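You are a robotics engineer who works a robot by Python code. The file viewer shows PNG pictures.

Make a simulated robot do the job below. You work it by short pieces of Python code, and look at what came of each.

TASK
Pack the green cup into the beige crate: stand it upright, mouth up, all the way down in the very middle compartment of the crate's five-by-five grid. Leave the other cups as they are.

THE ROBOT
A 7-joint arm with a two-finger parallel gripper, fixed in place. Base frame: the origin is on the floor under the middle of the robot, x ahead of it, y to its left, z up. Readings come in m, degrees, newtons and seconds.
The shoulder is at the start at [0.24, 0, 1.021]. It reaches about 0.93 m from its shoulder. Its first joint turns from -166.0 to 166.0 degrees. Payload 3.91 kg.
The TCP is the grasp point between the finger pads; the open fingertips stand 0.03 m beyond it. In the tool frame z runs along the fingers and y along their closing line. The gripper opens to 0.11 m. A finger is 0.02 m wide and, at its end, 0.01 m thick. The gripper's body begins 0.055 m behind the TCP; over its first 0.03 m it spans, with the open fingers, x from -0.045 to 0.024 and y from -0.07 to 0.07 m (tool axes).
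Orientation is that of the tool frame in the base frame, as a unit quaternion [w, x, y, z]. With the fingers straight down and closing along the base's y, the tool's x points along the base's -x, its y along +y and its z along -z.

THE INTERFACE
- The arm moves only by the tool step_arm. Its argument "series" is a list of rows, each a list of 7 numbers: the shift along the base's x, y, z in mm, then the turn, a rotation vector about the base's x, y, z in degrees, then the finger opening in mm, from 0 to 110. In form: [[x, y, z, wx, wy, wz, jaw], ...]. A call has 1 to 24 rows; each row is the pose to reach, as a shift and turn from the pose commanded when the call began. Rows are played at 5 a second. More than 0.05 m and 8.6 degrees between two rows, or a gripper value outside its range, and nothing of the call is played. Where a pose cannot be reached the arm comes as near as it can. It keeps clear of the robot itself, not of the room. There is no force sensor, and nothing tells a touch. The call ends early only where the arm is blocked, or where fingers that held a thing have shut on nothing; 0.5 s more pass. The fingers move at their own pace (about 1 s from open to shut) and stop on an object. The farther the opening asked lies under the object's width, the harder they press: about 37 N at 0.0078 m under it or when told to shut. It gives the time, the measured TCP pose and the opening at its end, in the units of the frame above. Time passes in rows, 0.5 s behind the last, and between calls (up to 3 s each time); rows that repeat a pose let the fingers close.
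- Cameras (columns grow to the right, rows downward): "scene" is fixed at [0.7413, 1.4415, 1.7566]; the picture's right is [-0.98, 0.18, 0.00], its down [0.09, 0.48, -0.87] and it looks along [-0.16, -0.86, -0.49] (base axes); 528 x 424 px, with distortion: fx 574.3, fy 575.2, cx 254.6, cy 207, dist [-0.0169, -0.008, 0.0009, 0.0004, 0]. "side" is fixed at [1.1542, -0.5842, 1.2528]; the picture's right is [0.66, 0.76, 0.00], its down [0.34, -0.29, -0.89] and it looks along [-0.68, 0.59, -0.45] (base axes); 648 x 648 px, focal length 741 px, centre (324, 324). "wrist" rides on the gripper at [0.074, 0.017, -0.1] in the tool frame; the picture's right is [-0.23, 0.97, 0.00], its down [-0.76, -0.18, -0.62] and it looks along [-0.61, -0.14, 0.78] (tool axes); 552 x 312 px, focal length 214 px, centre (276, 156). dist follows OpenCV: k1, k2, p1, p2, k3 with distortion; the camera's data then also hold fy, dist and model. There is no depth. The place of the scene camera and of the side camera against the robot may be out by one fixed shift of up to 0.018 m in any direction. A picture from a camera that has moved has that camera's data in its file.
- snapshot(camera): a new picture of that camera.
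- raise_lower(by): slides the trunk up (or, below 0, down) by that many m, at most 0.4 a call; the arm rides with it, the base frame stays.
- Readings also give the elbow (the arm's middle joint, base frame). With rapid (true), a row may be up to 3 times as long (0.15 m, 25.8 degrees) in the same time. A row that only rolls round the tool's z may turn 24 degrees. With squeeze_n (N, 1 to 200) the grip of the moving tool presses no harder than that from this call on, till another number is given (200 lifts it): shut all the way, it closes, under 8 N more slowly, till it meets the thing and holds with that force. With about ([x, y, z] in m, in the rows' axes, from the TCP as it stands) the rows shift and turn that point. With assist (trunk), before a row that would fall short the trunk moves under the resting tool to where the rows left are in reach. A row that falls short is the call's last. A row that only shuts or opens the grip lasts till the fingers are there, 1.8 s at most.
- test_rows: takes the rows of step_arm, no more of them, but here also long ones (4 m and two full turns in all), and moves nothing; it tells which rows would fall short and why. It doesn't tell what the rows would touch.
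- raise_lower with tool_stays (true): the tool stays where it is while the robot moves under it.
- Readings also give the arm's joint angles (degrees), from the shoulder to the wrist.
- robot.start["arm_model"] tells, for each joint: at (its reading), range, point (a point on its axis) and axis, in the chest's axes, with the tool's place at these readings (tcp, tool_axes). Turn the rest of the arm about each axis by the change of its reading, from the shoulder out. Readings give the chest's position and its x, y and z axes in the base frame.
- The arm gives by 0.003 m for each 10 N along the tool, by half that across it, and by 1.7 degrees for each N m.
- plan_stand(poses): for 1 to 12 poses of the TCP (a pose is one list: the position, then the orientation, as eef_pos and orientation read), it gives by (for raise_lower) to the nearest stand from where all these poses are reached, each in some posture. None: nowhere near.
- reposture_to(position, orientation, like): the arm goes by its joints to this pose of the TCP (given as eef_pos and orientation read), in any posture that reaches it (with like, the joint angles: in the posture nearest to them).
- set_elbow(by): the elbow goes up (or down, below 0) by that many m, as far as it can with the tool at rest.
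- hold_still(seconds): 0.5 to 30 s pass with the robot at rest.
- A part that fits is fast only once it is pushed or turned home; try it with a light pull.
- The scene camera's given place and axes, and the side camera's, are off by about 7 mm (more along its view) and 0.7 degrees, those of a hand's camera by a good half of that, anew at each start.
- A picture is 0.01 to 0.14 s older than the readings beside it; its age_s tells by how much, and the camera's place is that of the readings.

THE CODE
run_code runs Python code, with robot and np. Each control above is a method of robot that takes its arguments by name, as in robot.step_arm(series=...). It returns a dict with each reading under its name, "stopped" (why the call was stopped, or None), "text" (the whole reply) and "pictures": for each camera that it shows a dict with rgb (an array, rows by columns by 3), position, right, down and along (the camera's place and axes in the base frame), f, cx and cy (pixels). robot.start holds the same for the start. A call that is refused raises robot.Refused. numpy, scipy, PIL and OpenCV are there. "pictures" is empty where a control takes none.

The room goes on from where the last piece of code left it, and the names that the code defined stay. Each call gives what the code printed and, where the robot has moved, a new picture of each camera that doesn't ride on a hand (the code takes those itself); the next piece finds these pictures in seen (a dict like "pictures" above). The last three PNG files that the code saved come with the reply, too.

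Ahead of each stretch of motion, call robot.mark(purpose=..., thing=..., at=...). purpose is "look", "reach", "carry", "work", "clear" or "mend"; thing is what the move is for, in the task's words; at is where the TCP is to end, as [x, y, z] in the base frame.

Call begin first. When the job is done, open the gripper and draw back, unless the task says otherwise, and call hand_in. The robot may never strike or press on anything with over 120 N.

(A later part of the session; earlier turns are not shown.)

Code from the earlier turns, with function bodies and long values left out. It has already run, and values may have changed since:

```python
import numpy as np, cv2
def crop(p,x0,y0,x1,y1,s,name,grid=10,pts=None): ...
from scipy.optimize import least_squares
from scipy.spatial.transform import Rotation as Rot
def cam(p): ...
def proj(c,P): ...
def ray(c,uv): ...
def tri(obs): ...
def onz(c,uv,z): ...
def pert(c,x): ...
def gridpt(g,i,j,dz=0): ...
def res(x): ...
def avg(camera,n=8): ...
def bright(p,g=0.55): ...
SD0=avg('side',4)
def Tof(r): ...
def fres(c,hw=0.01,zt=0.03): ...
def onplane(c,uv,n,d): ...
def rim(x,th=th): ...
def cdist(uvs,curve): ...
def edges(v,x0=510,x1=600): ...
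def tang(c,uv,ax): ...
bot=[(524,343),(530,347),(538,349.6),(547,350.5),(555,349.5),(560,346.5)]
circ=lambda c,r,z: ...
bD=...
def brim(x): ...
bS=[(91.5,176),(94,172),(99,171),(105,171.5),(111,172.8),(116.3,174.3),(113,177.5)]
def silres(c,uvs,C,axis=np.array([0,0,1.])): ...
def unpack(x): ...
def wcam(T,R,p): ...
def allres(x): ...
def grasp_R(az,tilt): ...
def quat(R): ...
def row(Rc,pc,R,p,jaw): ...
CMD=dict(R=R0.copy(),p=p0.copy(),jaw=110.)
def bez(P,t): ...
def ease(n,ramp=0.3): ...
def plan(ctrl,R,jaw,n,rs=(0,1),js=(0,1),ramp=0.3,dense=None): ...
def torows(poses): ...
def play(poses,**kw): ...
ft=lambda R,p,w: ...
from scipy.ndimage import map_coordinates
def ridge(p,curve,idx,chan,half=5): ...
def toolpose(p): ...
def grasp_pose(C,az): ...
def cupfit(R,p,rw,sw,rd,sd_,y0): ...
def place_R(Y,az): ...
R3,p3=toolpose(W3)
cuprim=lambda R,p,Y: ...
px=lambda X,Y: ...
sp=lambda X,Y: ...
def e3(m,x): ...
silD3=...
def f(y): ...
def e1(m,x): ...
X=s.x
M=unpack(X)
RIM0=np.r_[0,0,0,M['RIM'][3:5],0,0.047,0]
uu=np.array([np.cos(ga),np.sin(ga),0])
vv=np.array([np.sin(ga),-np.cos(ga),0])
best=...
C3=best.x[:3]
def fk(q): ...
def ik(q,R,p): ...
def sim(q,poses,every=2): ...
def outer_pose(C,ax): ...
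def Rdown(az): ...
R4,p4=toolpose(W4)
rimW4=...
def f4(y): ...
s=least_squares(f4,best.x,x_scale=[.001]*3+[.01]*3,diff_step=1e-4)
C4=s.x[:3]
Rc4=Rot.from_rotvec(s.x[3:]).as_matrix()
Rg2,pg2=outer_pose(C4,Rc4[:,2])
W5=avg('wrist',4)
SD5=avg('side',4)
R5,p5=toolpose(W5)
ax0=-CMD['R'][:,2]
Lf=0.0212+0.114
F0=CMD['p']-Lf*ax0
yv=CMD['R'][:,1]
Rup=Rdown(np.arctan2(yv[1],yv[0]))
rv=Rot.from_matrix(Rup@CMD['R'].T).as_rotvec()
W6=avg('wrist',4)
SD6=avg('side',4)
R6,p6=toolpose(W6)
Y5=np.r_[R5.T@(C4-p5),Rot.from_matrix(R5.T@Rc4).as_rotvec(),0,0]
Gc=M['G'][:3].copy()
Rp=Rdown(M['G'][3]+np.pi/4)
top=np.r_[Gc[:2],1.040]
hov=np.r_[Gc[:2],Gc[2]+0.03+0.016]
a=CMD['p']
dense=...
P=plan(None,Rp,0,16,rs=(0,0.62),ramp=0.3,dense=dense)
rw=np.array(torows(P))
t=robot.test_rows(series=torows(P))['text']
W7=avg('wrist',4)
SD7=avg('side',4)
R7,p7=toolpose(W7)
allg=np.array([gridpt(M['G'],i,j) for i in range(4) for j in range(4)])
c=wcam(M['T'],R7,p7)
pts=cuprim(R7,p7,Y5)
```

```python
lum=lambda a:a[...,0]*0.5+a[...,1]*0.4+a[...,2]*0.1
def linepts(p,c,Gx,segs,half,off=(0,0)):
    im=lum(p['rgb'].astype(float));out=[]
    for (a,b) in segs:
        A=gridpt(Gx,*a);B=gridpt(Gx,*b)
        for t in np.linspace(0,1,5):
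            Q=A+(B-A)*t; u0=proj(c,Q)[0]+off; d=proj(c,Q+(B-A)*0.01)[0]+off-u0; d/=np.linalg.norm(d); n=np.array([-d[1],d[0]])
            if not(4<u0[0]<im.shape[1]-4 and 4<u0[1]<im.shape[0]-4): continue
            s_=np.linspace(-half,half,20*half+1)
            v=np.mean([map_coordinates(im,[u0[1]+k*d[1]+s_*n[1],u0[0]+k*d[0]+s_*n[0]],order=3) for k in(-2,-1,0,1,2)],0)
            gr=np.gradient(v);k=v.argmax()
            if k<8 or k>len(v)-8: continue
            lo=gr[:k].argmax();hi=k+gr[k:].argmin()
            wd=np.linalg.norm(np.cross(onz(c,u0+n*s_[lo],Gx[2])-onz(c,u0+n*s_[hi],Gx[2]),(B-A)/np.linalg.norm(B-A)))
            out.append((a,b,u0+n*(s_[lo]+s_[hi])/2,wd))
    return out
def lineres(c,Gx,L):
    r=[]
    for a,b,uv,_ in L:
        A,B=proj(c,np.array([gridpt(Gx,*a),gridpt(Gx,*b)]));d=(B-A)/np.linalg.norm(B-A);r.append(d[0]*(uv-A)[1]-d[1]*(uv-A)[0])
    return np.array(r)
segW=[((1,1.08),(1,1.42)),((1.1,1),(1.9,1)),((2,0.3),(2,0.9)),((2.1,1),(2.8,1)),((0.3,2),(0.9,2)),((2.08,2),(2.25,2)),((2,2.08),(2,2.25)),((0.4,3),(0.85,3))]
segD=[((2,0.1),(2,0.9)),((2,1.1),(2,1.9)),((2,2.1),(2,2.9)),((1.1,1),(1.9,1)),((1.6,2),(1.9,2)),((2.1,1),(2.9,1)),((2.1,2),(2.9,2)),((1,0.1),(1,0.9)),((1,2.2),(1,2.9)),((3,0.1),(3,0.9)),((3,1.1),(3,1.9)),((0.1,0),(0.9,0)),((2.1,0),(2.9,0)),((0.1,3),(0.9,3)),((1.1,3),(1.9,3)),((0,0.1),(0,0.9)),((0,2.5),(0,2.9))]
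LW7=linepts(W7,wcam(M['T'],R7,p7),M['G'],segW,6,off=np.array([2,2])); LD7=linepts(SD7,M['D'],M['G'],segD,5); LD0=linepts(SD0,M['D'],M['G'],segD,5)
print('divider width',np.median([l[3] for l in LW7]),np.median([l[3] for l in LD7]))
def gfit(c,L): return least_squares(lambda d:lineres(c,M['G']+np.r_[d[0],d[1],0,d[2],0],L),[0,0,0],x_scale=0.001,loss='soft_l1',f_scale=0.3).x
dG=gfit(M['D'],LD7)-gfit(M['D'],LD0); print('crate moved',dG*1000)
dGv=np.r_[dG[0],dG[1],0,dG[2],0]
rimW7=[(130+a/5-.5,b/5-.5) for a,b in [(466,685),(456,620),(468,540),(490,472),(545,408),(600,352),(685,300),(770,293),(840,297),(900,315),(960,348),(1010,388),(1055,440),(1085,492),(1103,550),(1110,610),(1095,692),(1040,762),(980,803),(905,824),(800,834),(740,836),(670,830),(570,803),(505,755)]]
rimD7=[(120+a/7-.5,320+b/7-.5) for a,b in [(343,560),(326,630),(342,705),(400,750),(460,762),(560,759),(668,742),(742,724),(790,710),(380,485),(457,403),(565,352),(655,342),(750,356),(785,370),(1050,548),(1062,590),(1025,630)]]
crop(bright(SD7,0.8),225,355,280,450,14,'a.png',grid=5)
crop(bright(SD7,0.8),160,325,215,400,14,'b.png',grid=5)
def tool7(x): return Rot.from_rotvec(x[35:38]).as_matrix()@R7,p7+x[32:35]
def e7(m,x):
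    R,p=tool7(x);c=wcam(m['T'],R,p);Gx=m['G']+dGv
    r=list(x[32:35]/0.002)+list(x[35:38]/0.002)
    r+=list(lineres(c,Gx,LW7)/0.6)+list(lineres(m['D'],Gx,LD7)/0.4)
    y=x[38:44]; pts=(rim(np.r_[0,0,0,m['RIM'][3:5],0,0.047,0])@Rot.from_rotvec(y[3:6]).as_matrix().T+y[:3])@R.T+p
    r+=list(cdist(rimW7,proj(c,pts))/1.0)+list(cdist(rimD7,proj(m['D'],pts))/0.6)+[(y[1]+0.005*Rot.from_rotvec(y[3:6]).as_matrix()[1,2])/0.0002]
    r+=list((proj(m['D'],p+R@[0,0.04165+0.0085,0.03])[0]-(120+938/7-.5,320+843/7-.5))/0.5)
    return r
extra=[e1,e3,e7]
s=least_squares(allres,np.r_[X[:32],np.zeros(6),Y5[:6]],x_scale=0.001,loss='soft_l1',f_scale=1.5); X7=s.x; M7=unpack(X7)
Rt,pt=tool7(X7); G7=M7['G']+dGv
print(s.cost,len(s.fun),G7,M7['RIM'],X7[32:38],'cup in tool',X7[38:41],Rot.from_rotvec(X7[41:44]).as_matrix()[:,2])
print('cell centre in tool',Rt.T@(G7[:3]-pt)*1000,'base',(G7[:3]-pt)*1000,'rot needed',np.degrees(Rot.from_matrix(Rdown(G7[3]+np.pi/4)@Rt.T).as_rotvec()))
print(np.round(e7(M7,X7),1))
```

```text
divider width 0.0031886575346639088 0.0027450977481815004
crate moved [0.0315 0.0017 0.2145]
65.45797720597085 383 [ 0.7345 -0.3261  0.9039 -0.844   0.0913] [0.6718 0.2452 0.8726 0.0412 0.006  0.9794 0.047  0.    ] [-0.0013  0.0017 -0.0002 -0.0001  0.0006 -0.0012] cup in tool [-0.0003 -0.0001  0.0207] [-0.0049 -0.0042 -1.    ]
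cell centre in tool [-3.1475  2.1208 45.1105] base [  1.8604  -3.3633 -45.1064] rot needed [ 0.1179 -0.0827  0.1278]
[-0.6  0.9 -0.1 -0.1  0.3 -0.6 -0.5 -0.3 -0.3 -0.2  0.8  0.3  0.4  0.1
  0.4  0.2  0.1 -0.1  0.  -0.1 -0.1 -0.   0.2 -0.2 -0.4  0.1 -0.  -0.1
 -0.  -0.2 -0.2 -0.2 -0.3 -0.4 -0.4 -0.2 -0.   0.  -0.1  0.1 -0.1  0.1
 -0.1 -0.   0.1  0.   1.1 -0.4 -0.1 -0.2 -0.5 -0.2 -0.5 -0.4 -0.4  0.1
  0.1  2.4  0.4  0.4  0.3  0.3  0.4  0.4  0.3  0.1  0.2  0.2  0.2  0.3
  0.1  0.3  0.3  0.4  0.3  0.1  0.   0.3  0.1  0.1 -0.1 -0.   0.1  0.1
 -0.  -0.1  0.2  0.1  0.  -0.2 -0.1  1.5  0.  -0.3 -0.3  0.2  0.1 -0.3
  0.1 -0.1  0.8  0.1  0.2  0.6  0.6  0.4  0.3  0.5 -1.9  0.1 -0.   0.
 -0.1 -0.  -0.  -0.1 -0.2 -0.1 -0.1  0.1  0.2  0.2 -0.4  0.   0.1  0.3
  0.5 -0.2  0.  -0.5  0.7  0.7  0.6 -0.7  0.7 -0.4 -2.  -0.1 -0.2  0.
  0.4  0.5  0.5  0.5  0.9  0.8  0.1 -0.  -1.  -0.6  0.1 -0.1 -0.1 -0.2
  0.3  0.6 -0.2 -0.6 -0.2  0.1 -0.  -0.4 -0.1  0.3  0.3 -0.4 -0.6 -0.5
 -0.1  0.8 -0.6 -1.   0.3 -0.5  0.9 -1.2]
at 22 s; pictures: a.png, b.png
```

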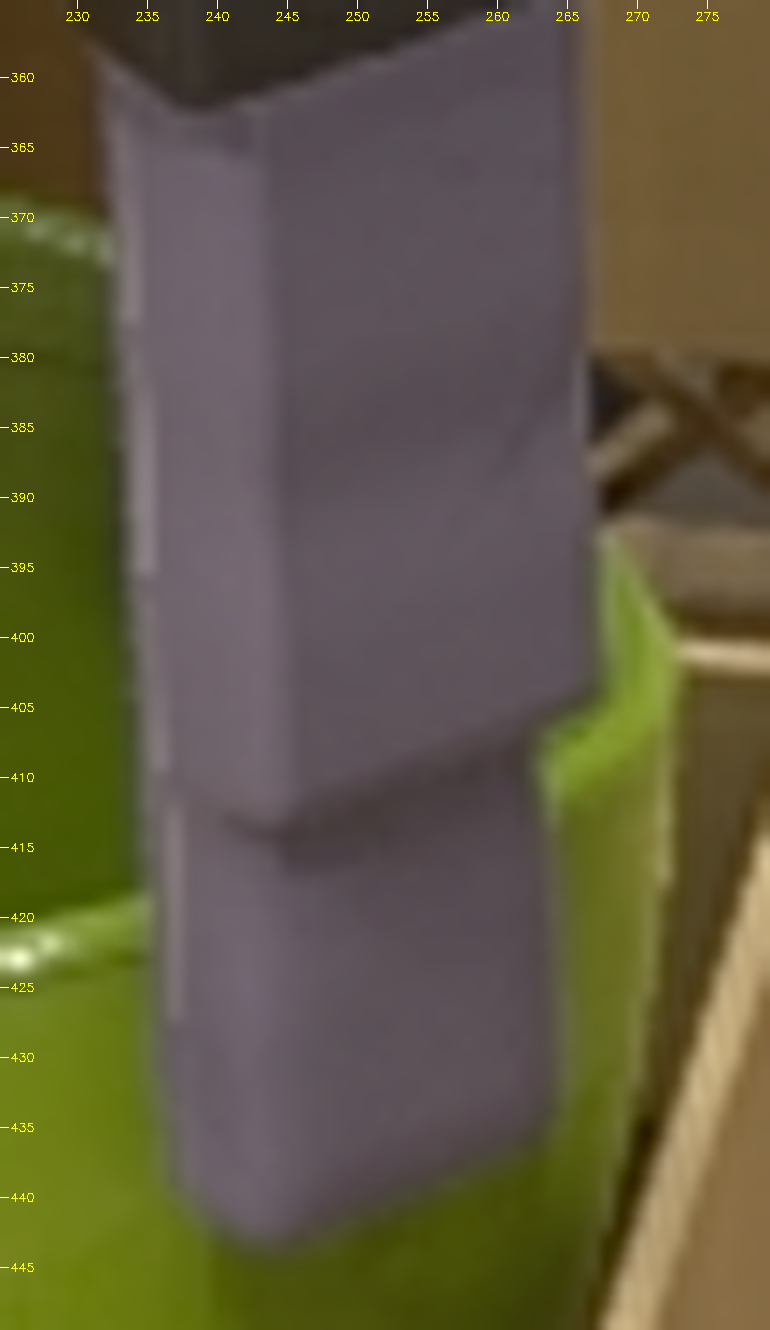

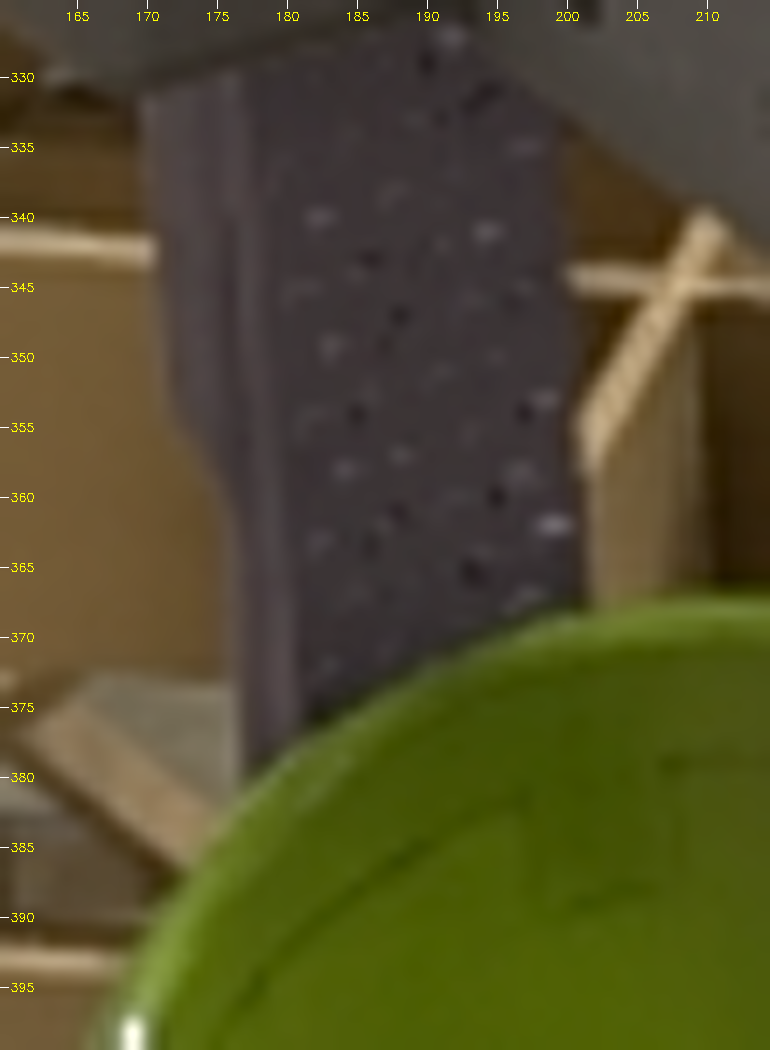

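```python
CMD['R'],CMD['p']=Rt.copy(),pt.copy()
Rp=Rdown(G7[3]+np.pi/4); tgt=G7[:3]+[0,0,0.0325]
P=plan([np.r_[tgt[:2],tgt[2]+0.008],tgt],Rp,0,3,ramp=0.4)
robot.mark(purpose='carry',thing='green cup',at=[float(G7[0]),float(G7[1]),float(G7[2]+0.016)])
r8=play(P)
W8=avg('wrist',4);SD8=avg('side',4)
R8,p8=toolpose(W8); print('moved by readings',(p8-p7)*1000,'asked',(tgt-pt)*1000)
def relpose(W,R,p):
    L=linepts(W,wcam(M7['T'],R,p),G7,segW,6)
    s=least_squares(lambda d:np.r_[lineres(wcam(M7['T'],Rot.from_rotvec(d[3:]).as_matrix()@R,p+d[:3]),G7,L)/0.4,d[3:]/0.002],np.zeros(6),x_scale=0.001,loss='soft_l1')
    return Rot.from_rotvec(s.x[3:]).as_matrix()@R,p+s.x[:3],s.cost,len(L)
for W_,R_,p_ in((W7,Rt,pt),(W8,Rp,tgt)):
    Rq,pq,cost,n=relpose(W_,R_,p_); print('tips vs cell',(pq+Rq[:,2]*0.03-G7[:3])*1000,np.degrees(Rot.from_matrix(Rq@Rp.T).as_rotvec()),cost,n)
Y7=X7[38:44]; RIM0=np.r_[0,0,0,M7['RIM'][3:5],0,0.047,0]
allg=np.array([gridpt(G7,i,j) for i in range(4) for j in range(4)])
c=wcam(M7['T'],Rp,tgt); pts=cuprim(Rp,tgt,Y7)
crop(bright(W8,0.8),130,0,450,210,5,'a.png',grid=20,pts=np.r_[proj(c,pts[::20]),proj(c,allg)])
crop(bright(SD8,0.8),130,360,360,580,6,'b.png',grid=20,pts=np.r_[proj(M7['D'],pts[::20]),proj(M7['D'],allg),proj(M7['D'],ft(Rp,tgt,0.0833))])
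Pr,e=tri([(M7['D'],(330.7,551.5)),(wcam(M7['T'],R3,p3),(90+917/4-.5,207/4-.5))]); print('ring',(Pr-gridpt(G7,1.5,0.5))*1000,e, tang(M7['D'],(330.7,551.5),gridpt(G7,1.5,0.5)[:2]))
s=least_squares(lambda x:cdist(bot,proj(M7['D'],circ(M7['RIM'][:2],x[0],x[1]))),[0.027,0.76]);print('cup length',s.x,M7['RIM'][2]-s.x[1])
s=least_squares(lambda x:np.r_[cdist(bD,proj(M7['D'],brim(x))),cdist(bS,proj(M7['S'],brim(x)))],np.r_[gridpt(G7,3.5,0.5),2.5],x_scale=[.001]*3+[.1]);print('blue',(s.x[:3]-gridpt(G7,3.5,0.5))*1000)
```

```text
time_s: 23.0
eef_pos: [0.7359, -0.3247, 0.9358]
orientation: [-0.001, 0.727, 0.686, -0.001]
grip_width: 0.0833
joint angles: [72.9, 101.5, -86.0, 77.6, 100.4, -96.3, 99.0]
elbow: [0.376, -0.3279, 1.0957]
joints allow a turn about the tool's z of: [70.0, -270.0]
trunk travel left (down, up): [-0.536, 0.147]
chest position: [0.1401, 0.0002, 1.0219]
chest axes: [[1.0, 0.0, 0.0], [0.0, 1.0, 0.0], [0.0, 0.0, 1.0]]
stopped None err mm [ 1.3909  1.4147 -0.6091] deg [0.0047 0.1621 0.0309]
moved by readings [  2.1107  -2.5148 -14.1166] asked [  1.8604  -3.3633 -12.6064]
tips vs cell [-1.9503  3.471  15.295 ] [-0.1365  0.0724 -0.1735] 0.7496981639574207 38
tips vs cell [-0.0915  1.0082  2.6308] [-0.0912  0.0304 -0.0801] 12.55610970521428 34
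ring [  -0.3971    1.1731 -119.6647] [np.float64(0.0007866994499970788), np.float64(0.0007866994499971766)] (np.float64(0.17038512300051256), np.float64(785.4604813756838))
cup length [0.0263 0.7608] 0.11186347360172388
blue [ 1.4193 -1.261  -5.1412]
at 23 s; pictures: scene, side, a.png, b.png
```

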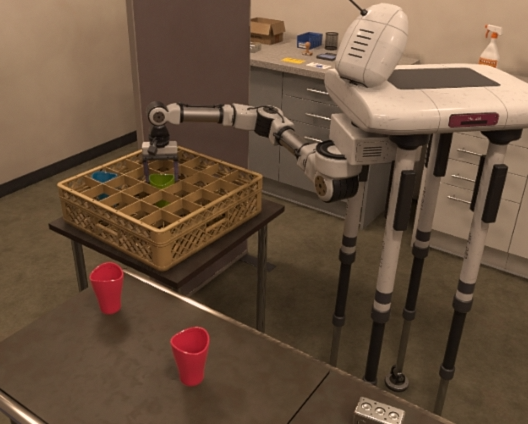

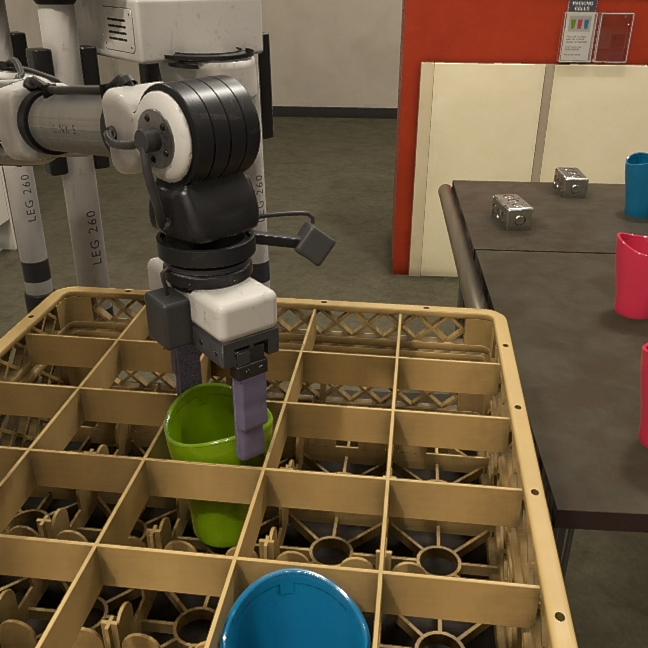

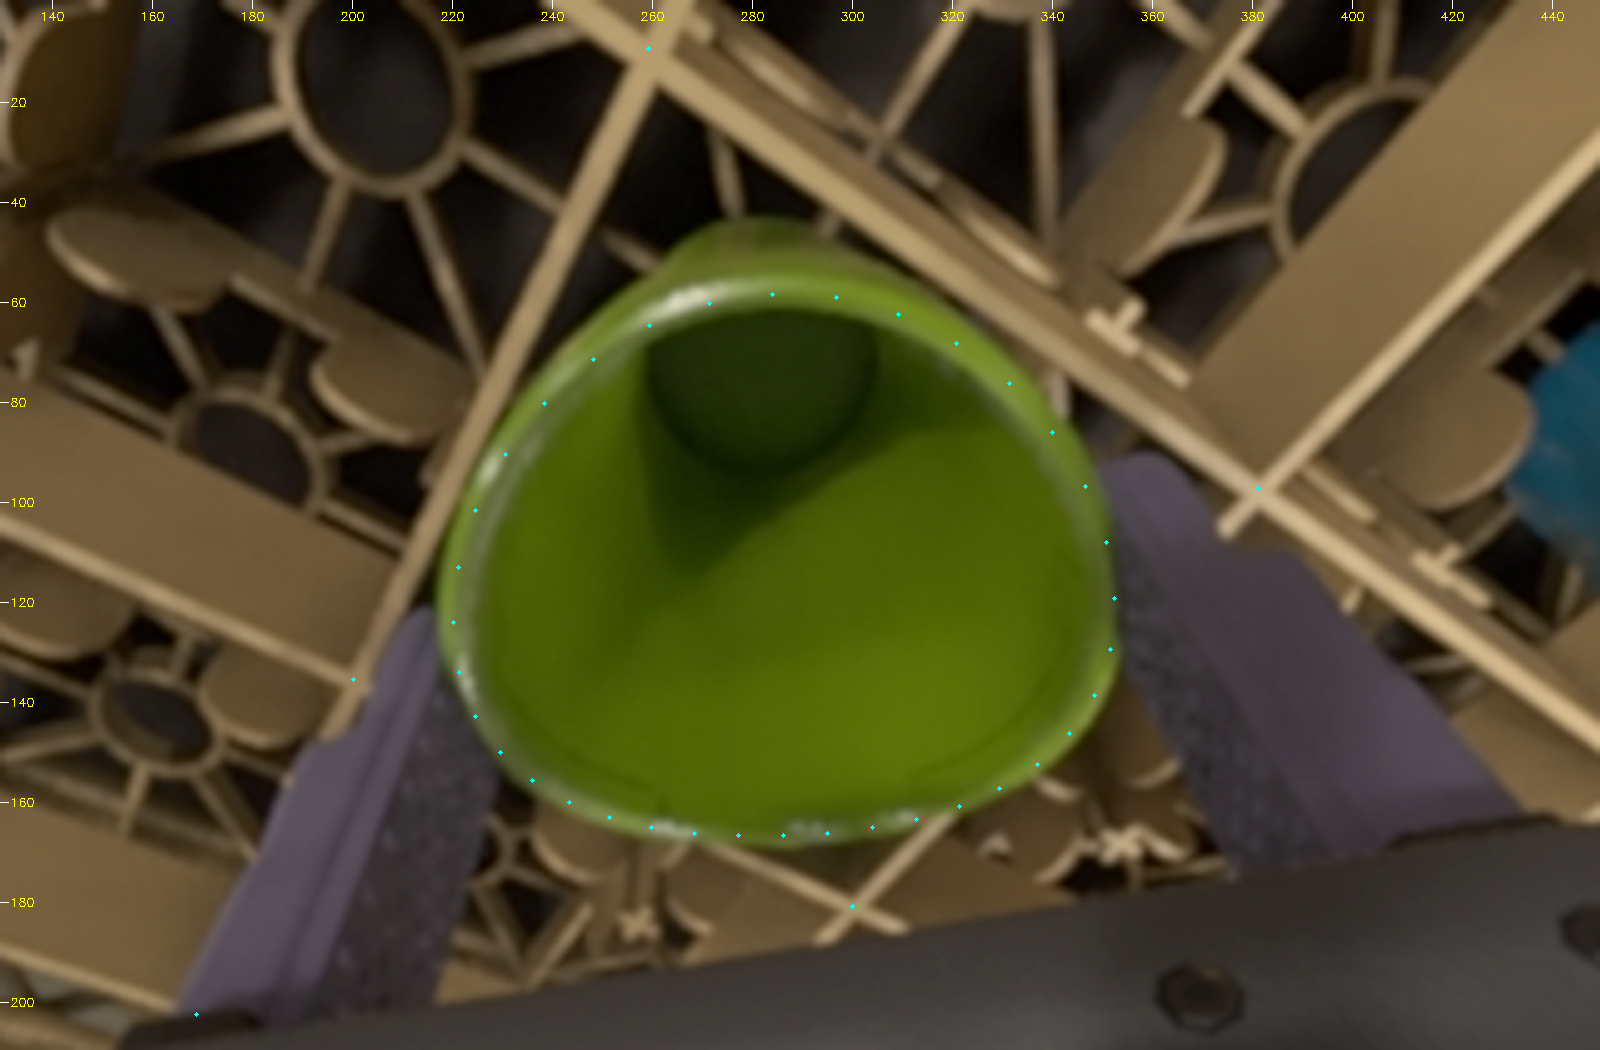

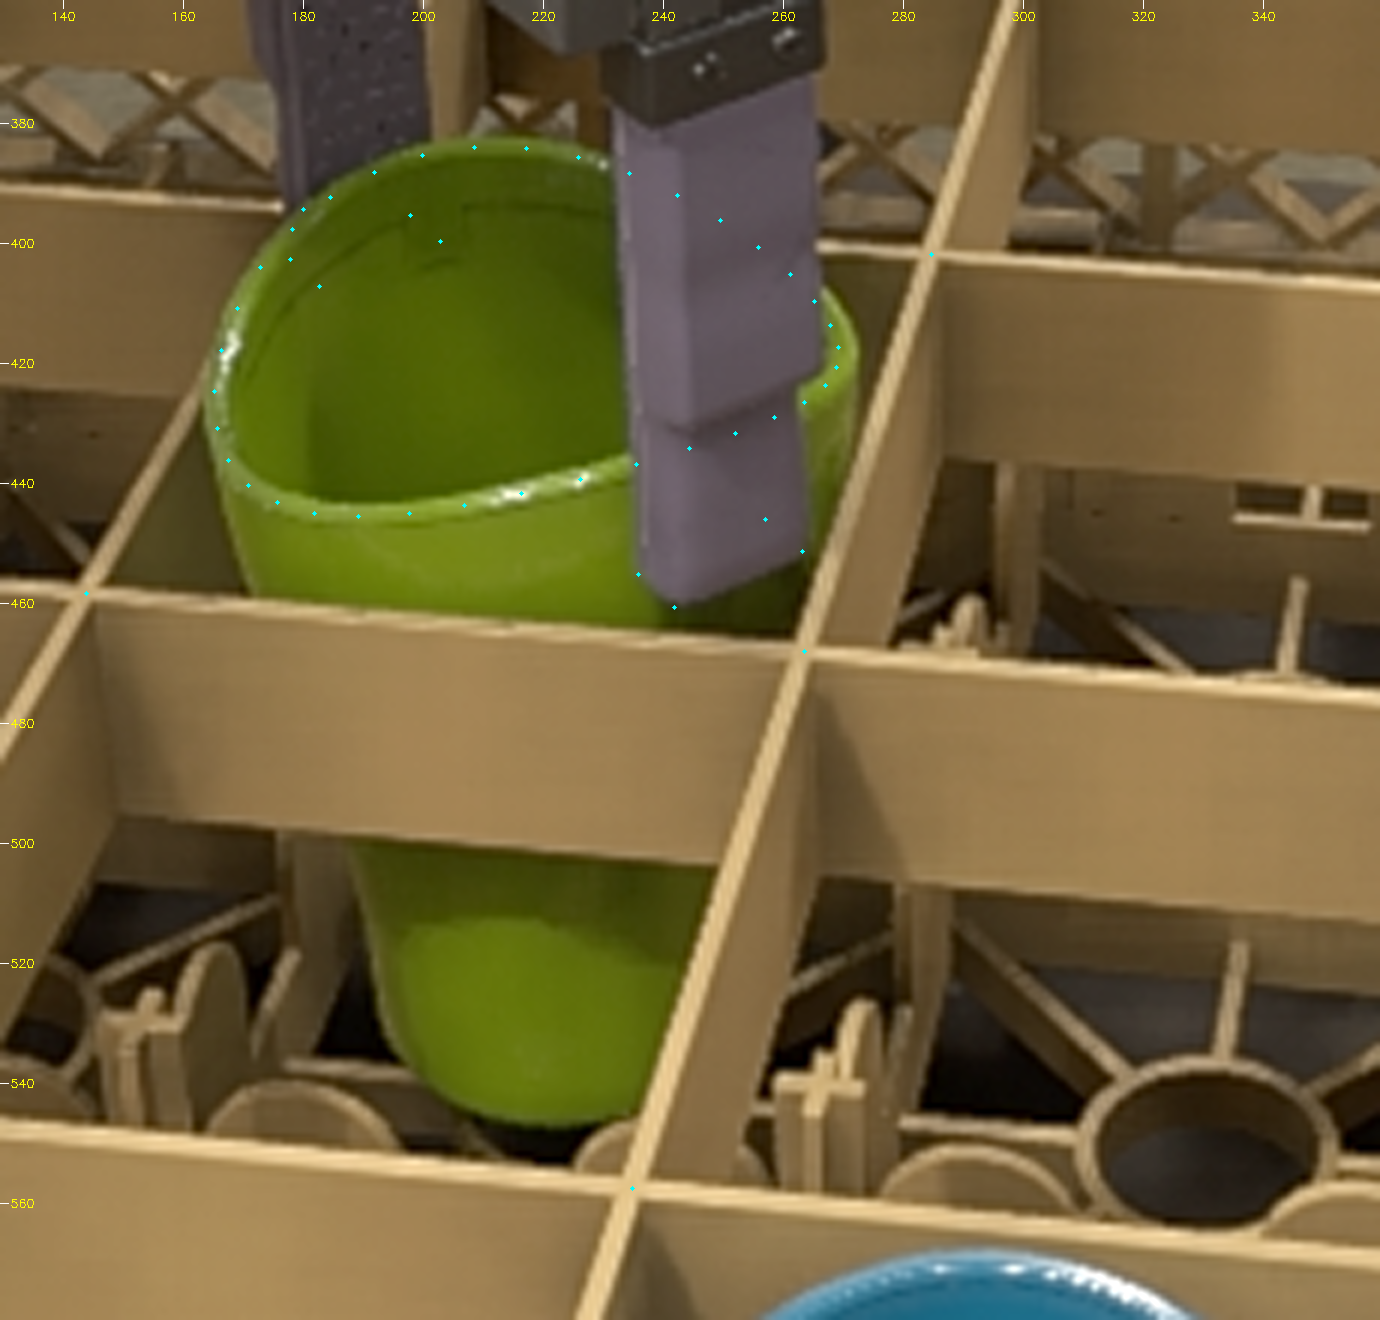

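```python
CMD['p']=pq.copy()
fin=G7[:3]+[0,0,0.0153]
d=fin-CMD['p']; print(d)
P=[(Rp,np.r_[fin[:2],CMD['p'][2]+d[2]*k],0) for k in(0.07,0.25,0.55,0.85,1.0)]
robot.mark(purpose='carry',thing='green cup',at=[float(a) for a in fin])
r9=play(P)
W9=avg('wrist',4);SD9=avg('side',4)
segW=[((1,1.08),(1,1.42)),((1.1,1),(1.9,1)),((2,0.3),(2,0.9)),((2.1,1),(2.8,1)),((0.3,2),(0.9,2))]
Rq,pq,cost,n=relpose(W9,Rp,fin); print('tips vs cell',(pq+Rq[:,2]*0.03-G7[:3])*1000,np.degrees(Rot.from_matrix(Rq@Rp.T).as_rotvec()),cost,n)
print('crate moved',(gfit(M['D'],linepts(SD9,M['D'],M['G'],segD,5))-gfit(M['D'],LD0))*1000)
c=wcam(M7['T'],Rp,fin); pts=cuprim(Rp,fin,Y7)
crop(bright(W9,0.8),130,0,450,210,5,'a.png',grid=20,pts=np.r_[proj(c,pts[::20]),proj(c,allg)])
crop(bright(SD9,0.8),130,360,360,580,6,'b.png',grid=20,pts=np.r_[proj(M7['D'],pts[::20]),proj(M7['D'],allg)])
```

```text
[ 0.0001 -0.0011 -0.0173]
time_s: 24.2
eef_pos: [0.7353, -0.3257, 0.9188]
orientation: [0.001, 0.727, 0.686, -0.001]
grip_width: 0.0833
joint angles: [73.2, 99.9, -86.7, 78.4, 99.1, -95.2, 99.3]
elbow: [0.3757, -0.3301, 1.0847]
joints allow a turn about the tool's z of: [70.0, -270.0]
trunk travel left (down, up): [-0.536, 0.147]
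chest position: [0.1401, 0.0002, 1.0219]
chest axes: [[1.0, 0.0, 0.0], [0.0, 1.0, 0.0], [0.0, 0.0, 1.0]]
stopped None err mm [ 0.7909  0.4147 -0.4091] deg [-0.1621  0.0047  0.0309]
tips vs cell [ -0.2468  -0.0512 -14.4997] [-0.0049  0.0258 -0.1066] 1.0153003549949133 24
crate moved [0.0297 0.011  0.2469]
at 24 s; pictures: scene, side, a.png, b.png
```

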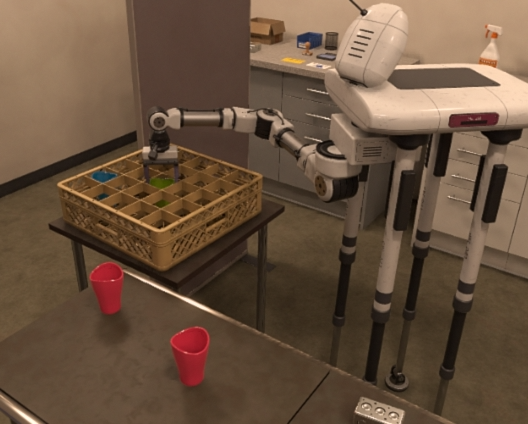

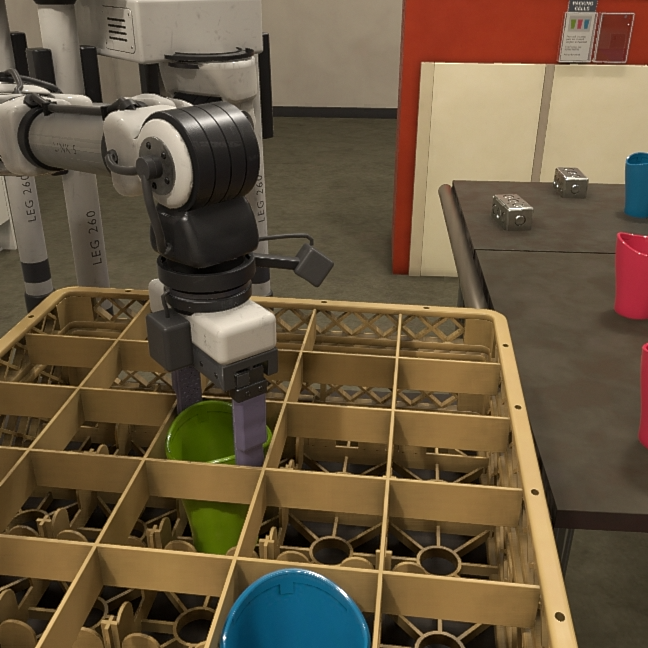

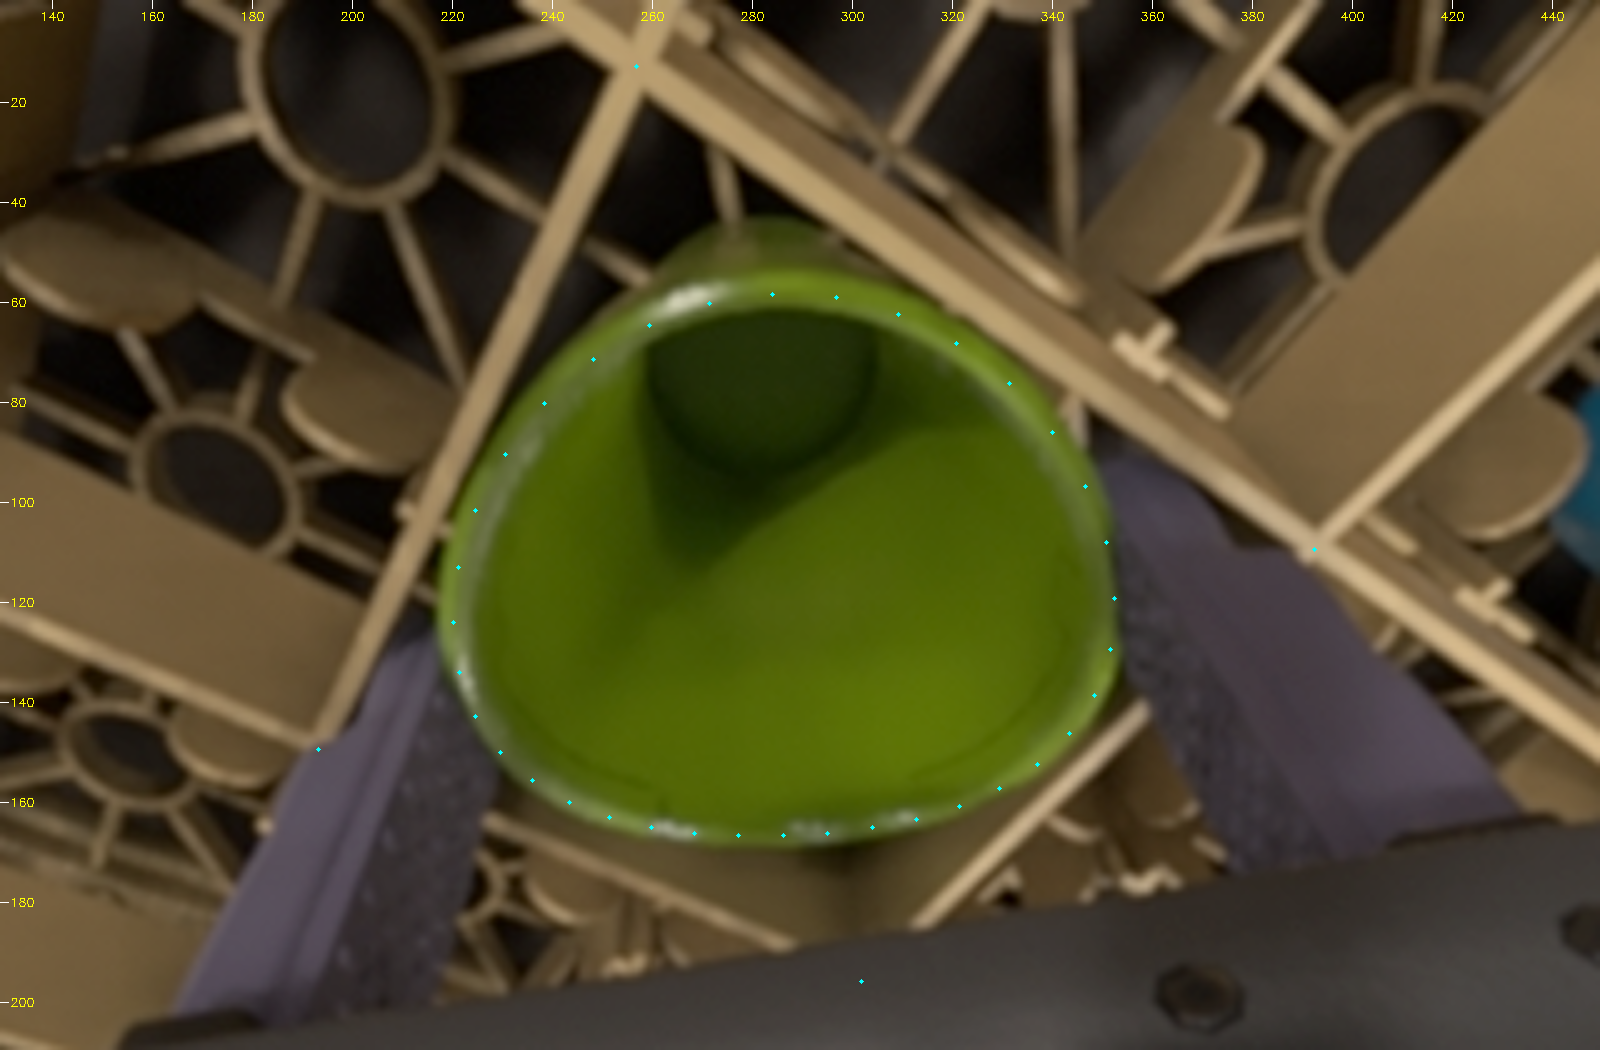

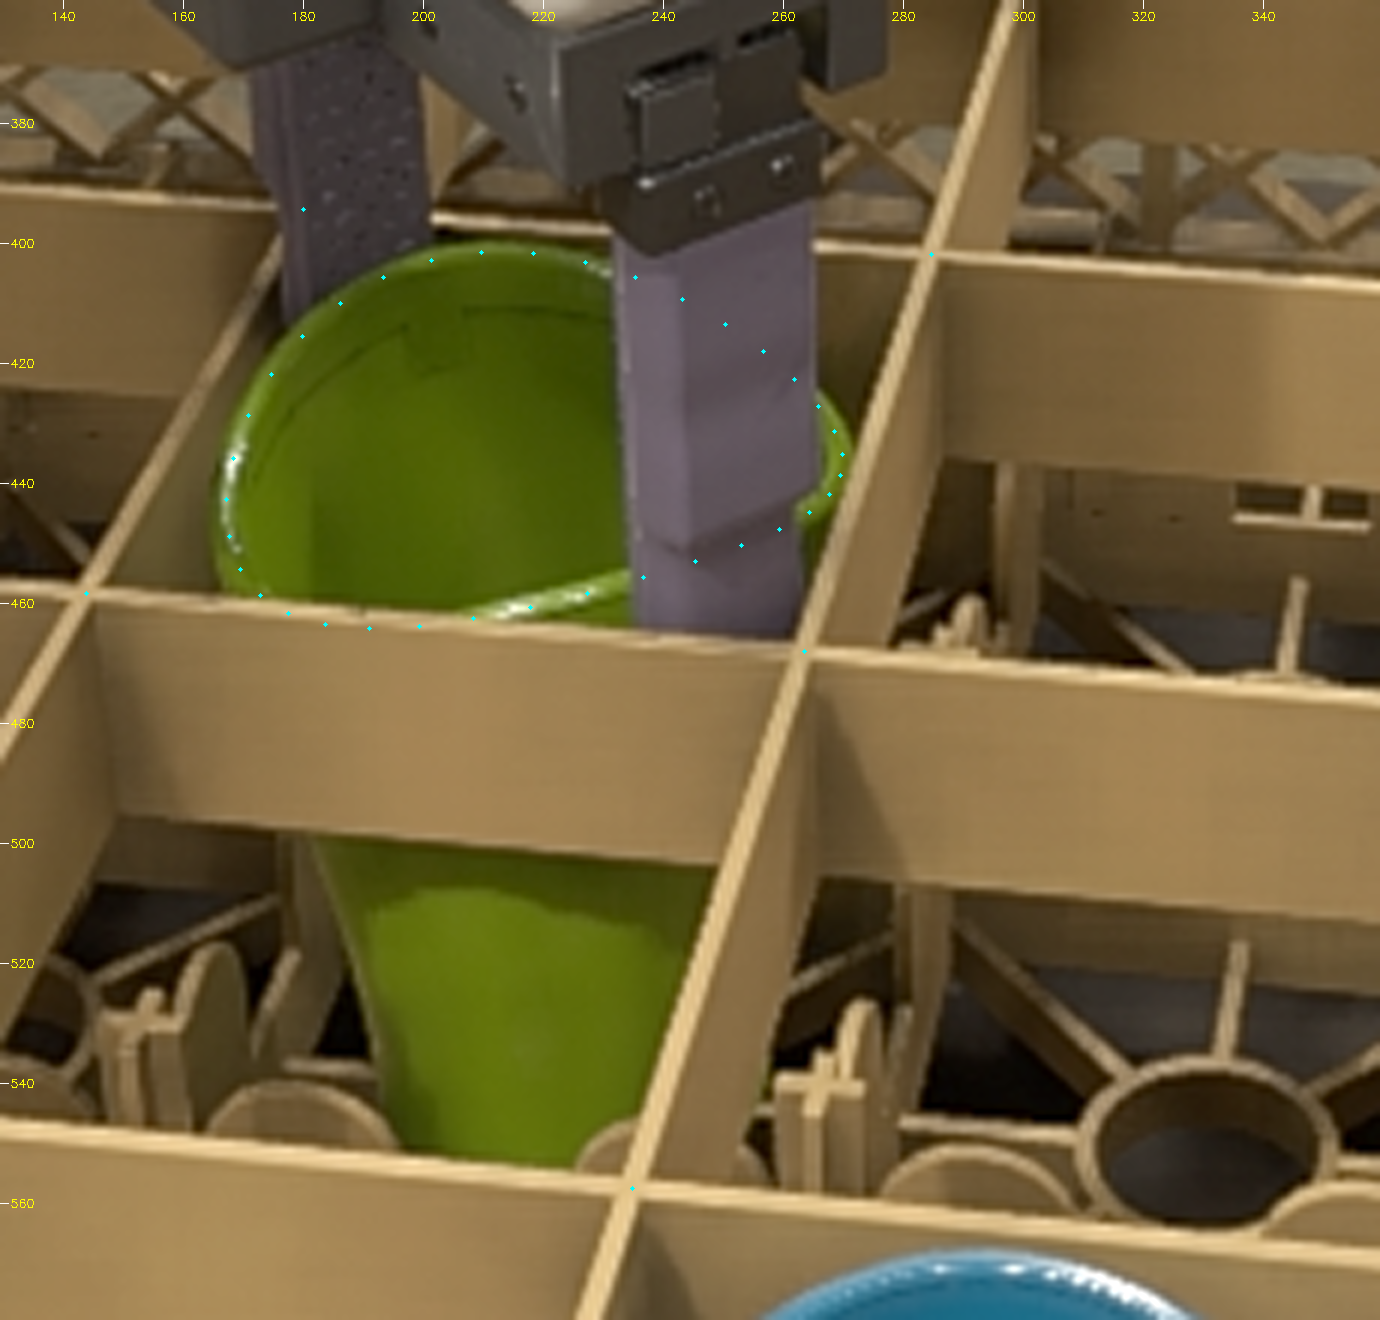

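```python
robot.mark(purpose='clear',thing='green cup',at=[float(fin[0]),float(fin[1]),float(fin[2]+0.13)])
r10=play([(Rp,fin,86.9)])
W10=avg('wrist',4);SD10=avg('side',4)
Rq,pq,cost,n=relpose(W10,Rp,fin); print('tips vs cell',(pq+Rq[:,2]*0.03-G7[:3])*1000,cost,n)
print('crate moved',(gfit(M['D'],linepts(SD10,M['D'],M['G'],segD,5))-gfit(M['D'],LD0))*1000)
crop(bright(W10,0.8),130,0,450,210,5,'a.png',grid=20,pts=np.r_[proj(c,pts[::20]),proj(c,allg)])
crop(bright(SD10,0.8),130,360,360,580,6,'b.png',grid=20,pts=np.r_[proj(M7['D'],pts[::20]),proj(M7['D'],allg)])
```

```text
time_s: 24.9
eef_pos: [0.7355, -0.3255, 0.9188]
orientation: [0.0, 0.727, 0.686, 0.0]
grip_width: 0.0861
joint angles: [73.2, 99.9, -86.7, 78.4, 99.1, -95.2, 99.3]
elbow: [0.3757, -0.3301, 1.0847]
joints allow a turn about the tool's z of: [70.0, -270.0]
trunk travel left (down, up): [-0.536, 0.147]
chest position: [0.1401, 0.0002, 1.0219]
chest axes: [[1.0, 0.0, -0.0001], [0.0, 1.0, 0.0], [0.0001, 0.0, 1.0]]
stopped None err mm [ 0.9909  0.6147 -0.4091] deg [0.     0.     0.0309]
tips vs cell [  0.0186   0.1554 -14.4562] 1.0528586618302398 24
crate moved [0.0306 0.021  0.1728]
at 25 s; pictures: scene, side, a.png, b.png
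```

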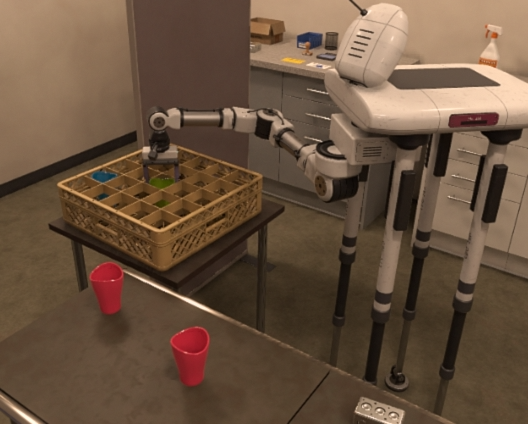

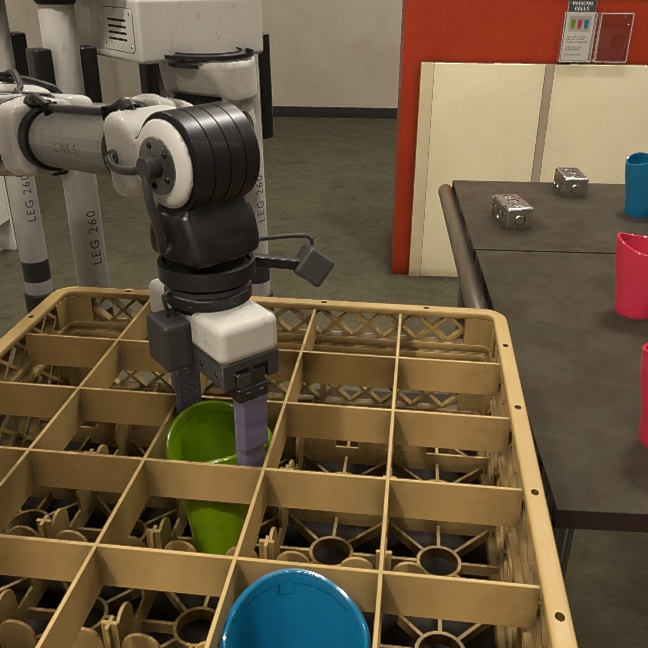

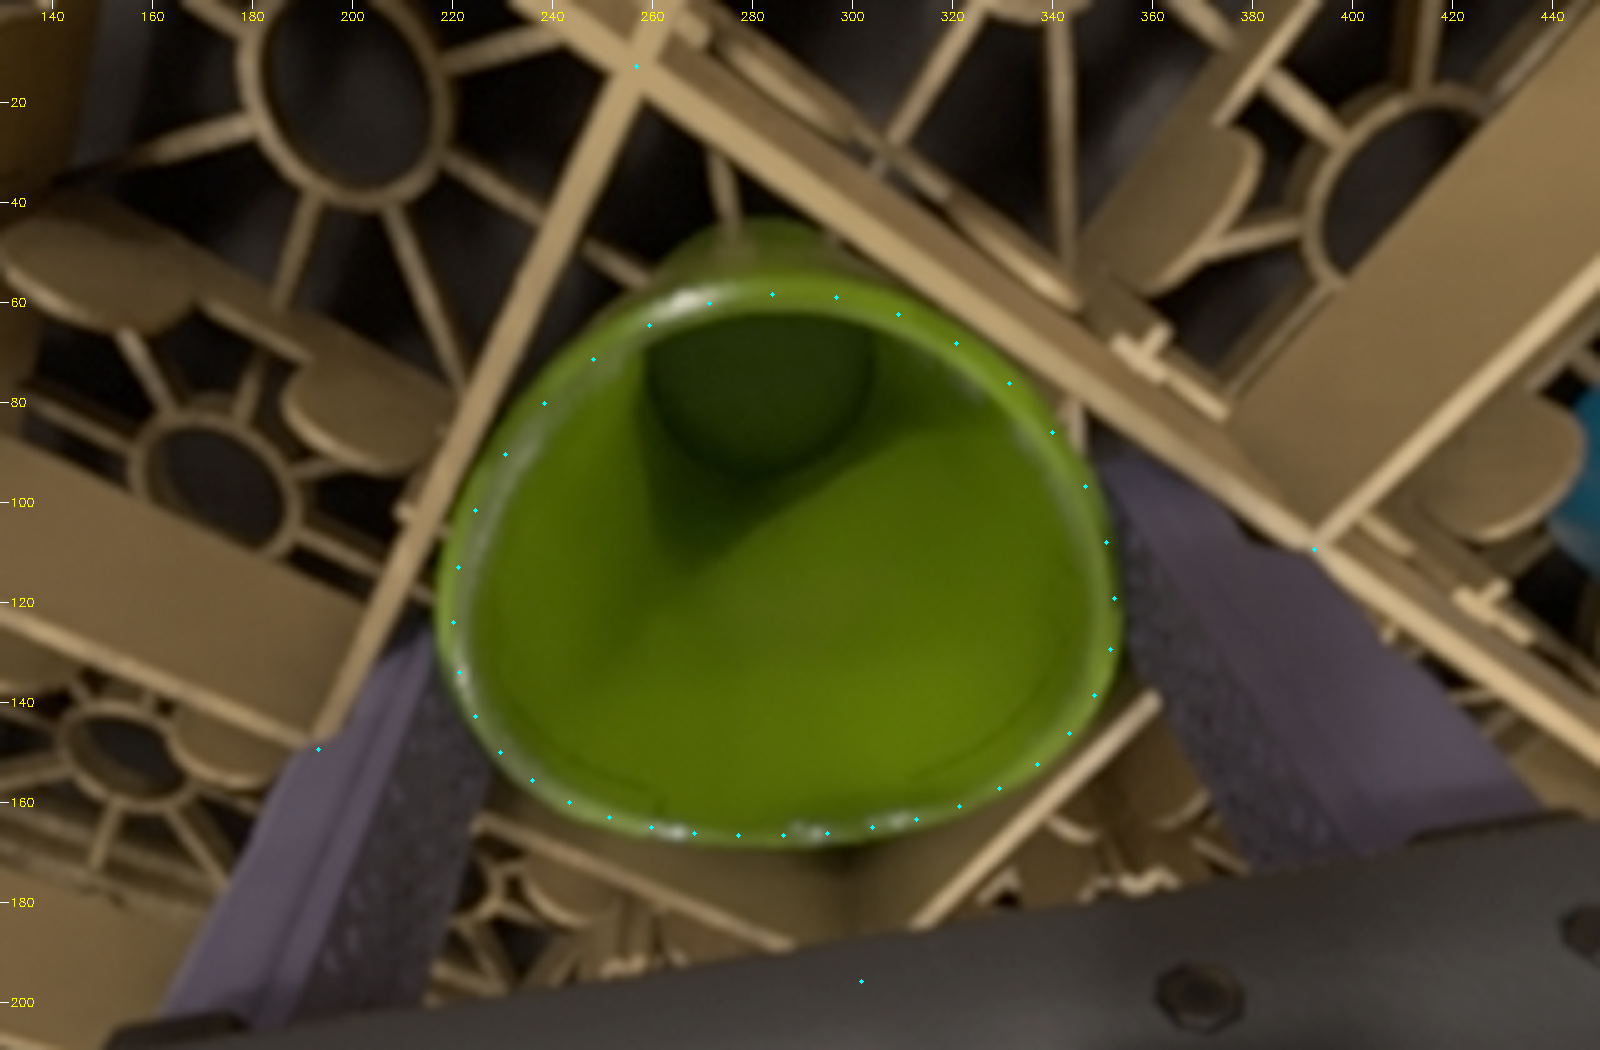

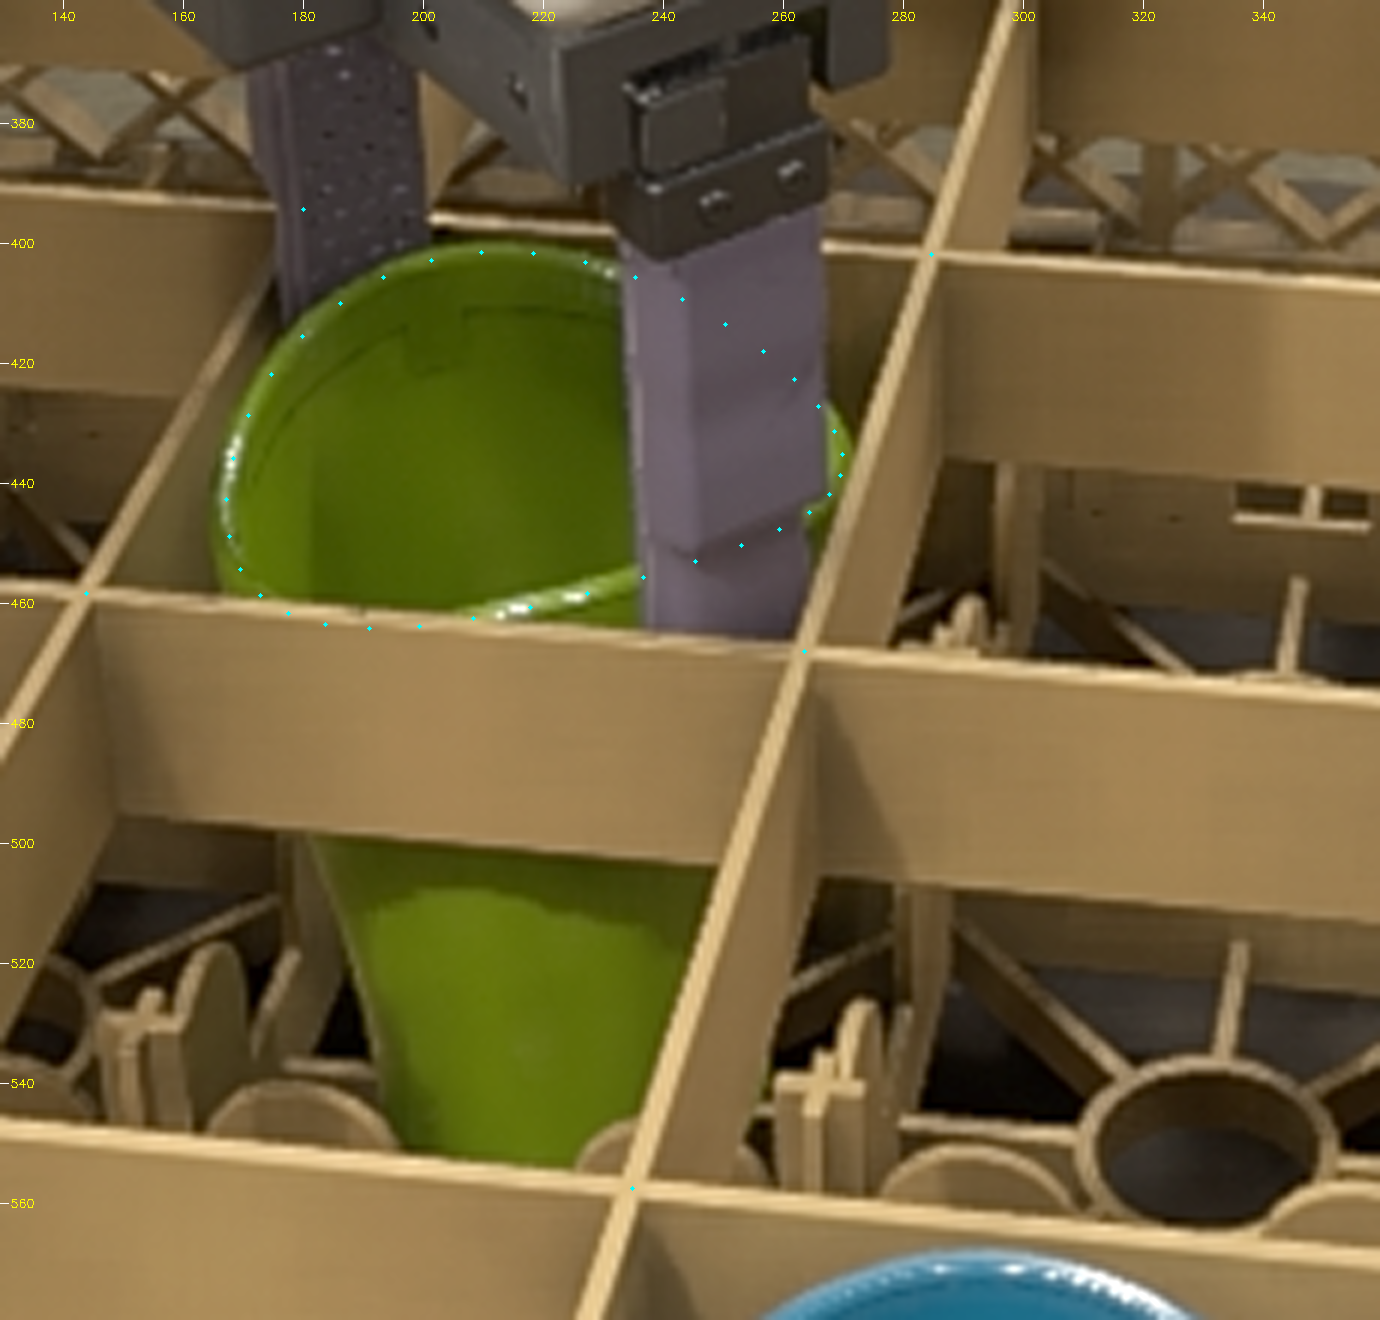

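```python
r11=play([(Rp,fin+[0,0,dz],86.9) for dz in(0.002,0.007,0.014,0.021)])
W11=avg('wrist',4);SD11=avg('side',4)
print('crate moved',(gfit(M['D'],linepts(SD11,M['D'],M['G'],segD,5))-gfit(M['D'],LD0))*1000)
crop(bright(SD11,0.8),130,360,360,580,5,'b.png',grid=20,pts=np.r_[proj(M7['D'],pts[::20]),proj(M7['D'],allg)])
```

```text
time_s: 26.0
eef_pos: [0.7353, -0.3272, 0.9388]
orientation: [0.001, 0.727, 0.686, -0.001]
grip_width: 0.0863
joint angles: [72.9, 102.1, -86.1, 77.3, 100.9, -96.3, 98.7]
elbow: [0.3767, -0.3258, 1.0994]
joints allow a turn about the tool's z of: [70.0, -270.0]
trunk travel left (down, up): [-0.536, 0.147]
chest position: [0.14, 0.0002, 1.0218]
chest axes: [[1.0, 0.0, 0.0001], [0.0, 1.0, -0.0001], [-0.0001, 0.0001, 1.0]]
stopped None err mm [ 0.7909 -1.0853 -1.4091] deg [-0.1621  0.0047  0.0309]
crate moved [0.0363 0.0071 0.3277]
at 26 s; pictures: scene, side, b.png
```

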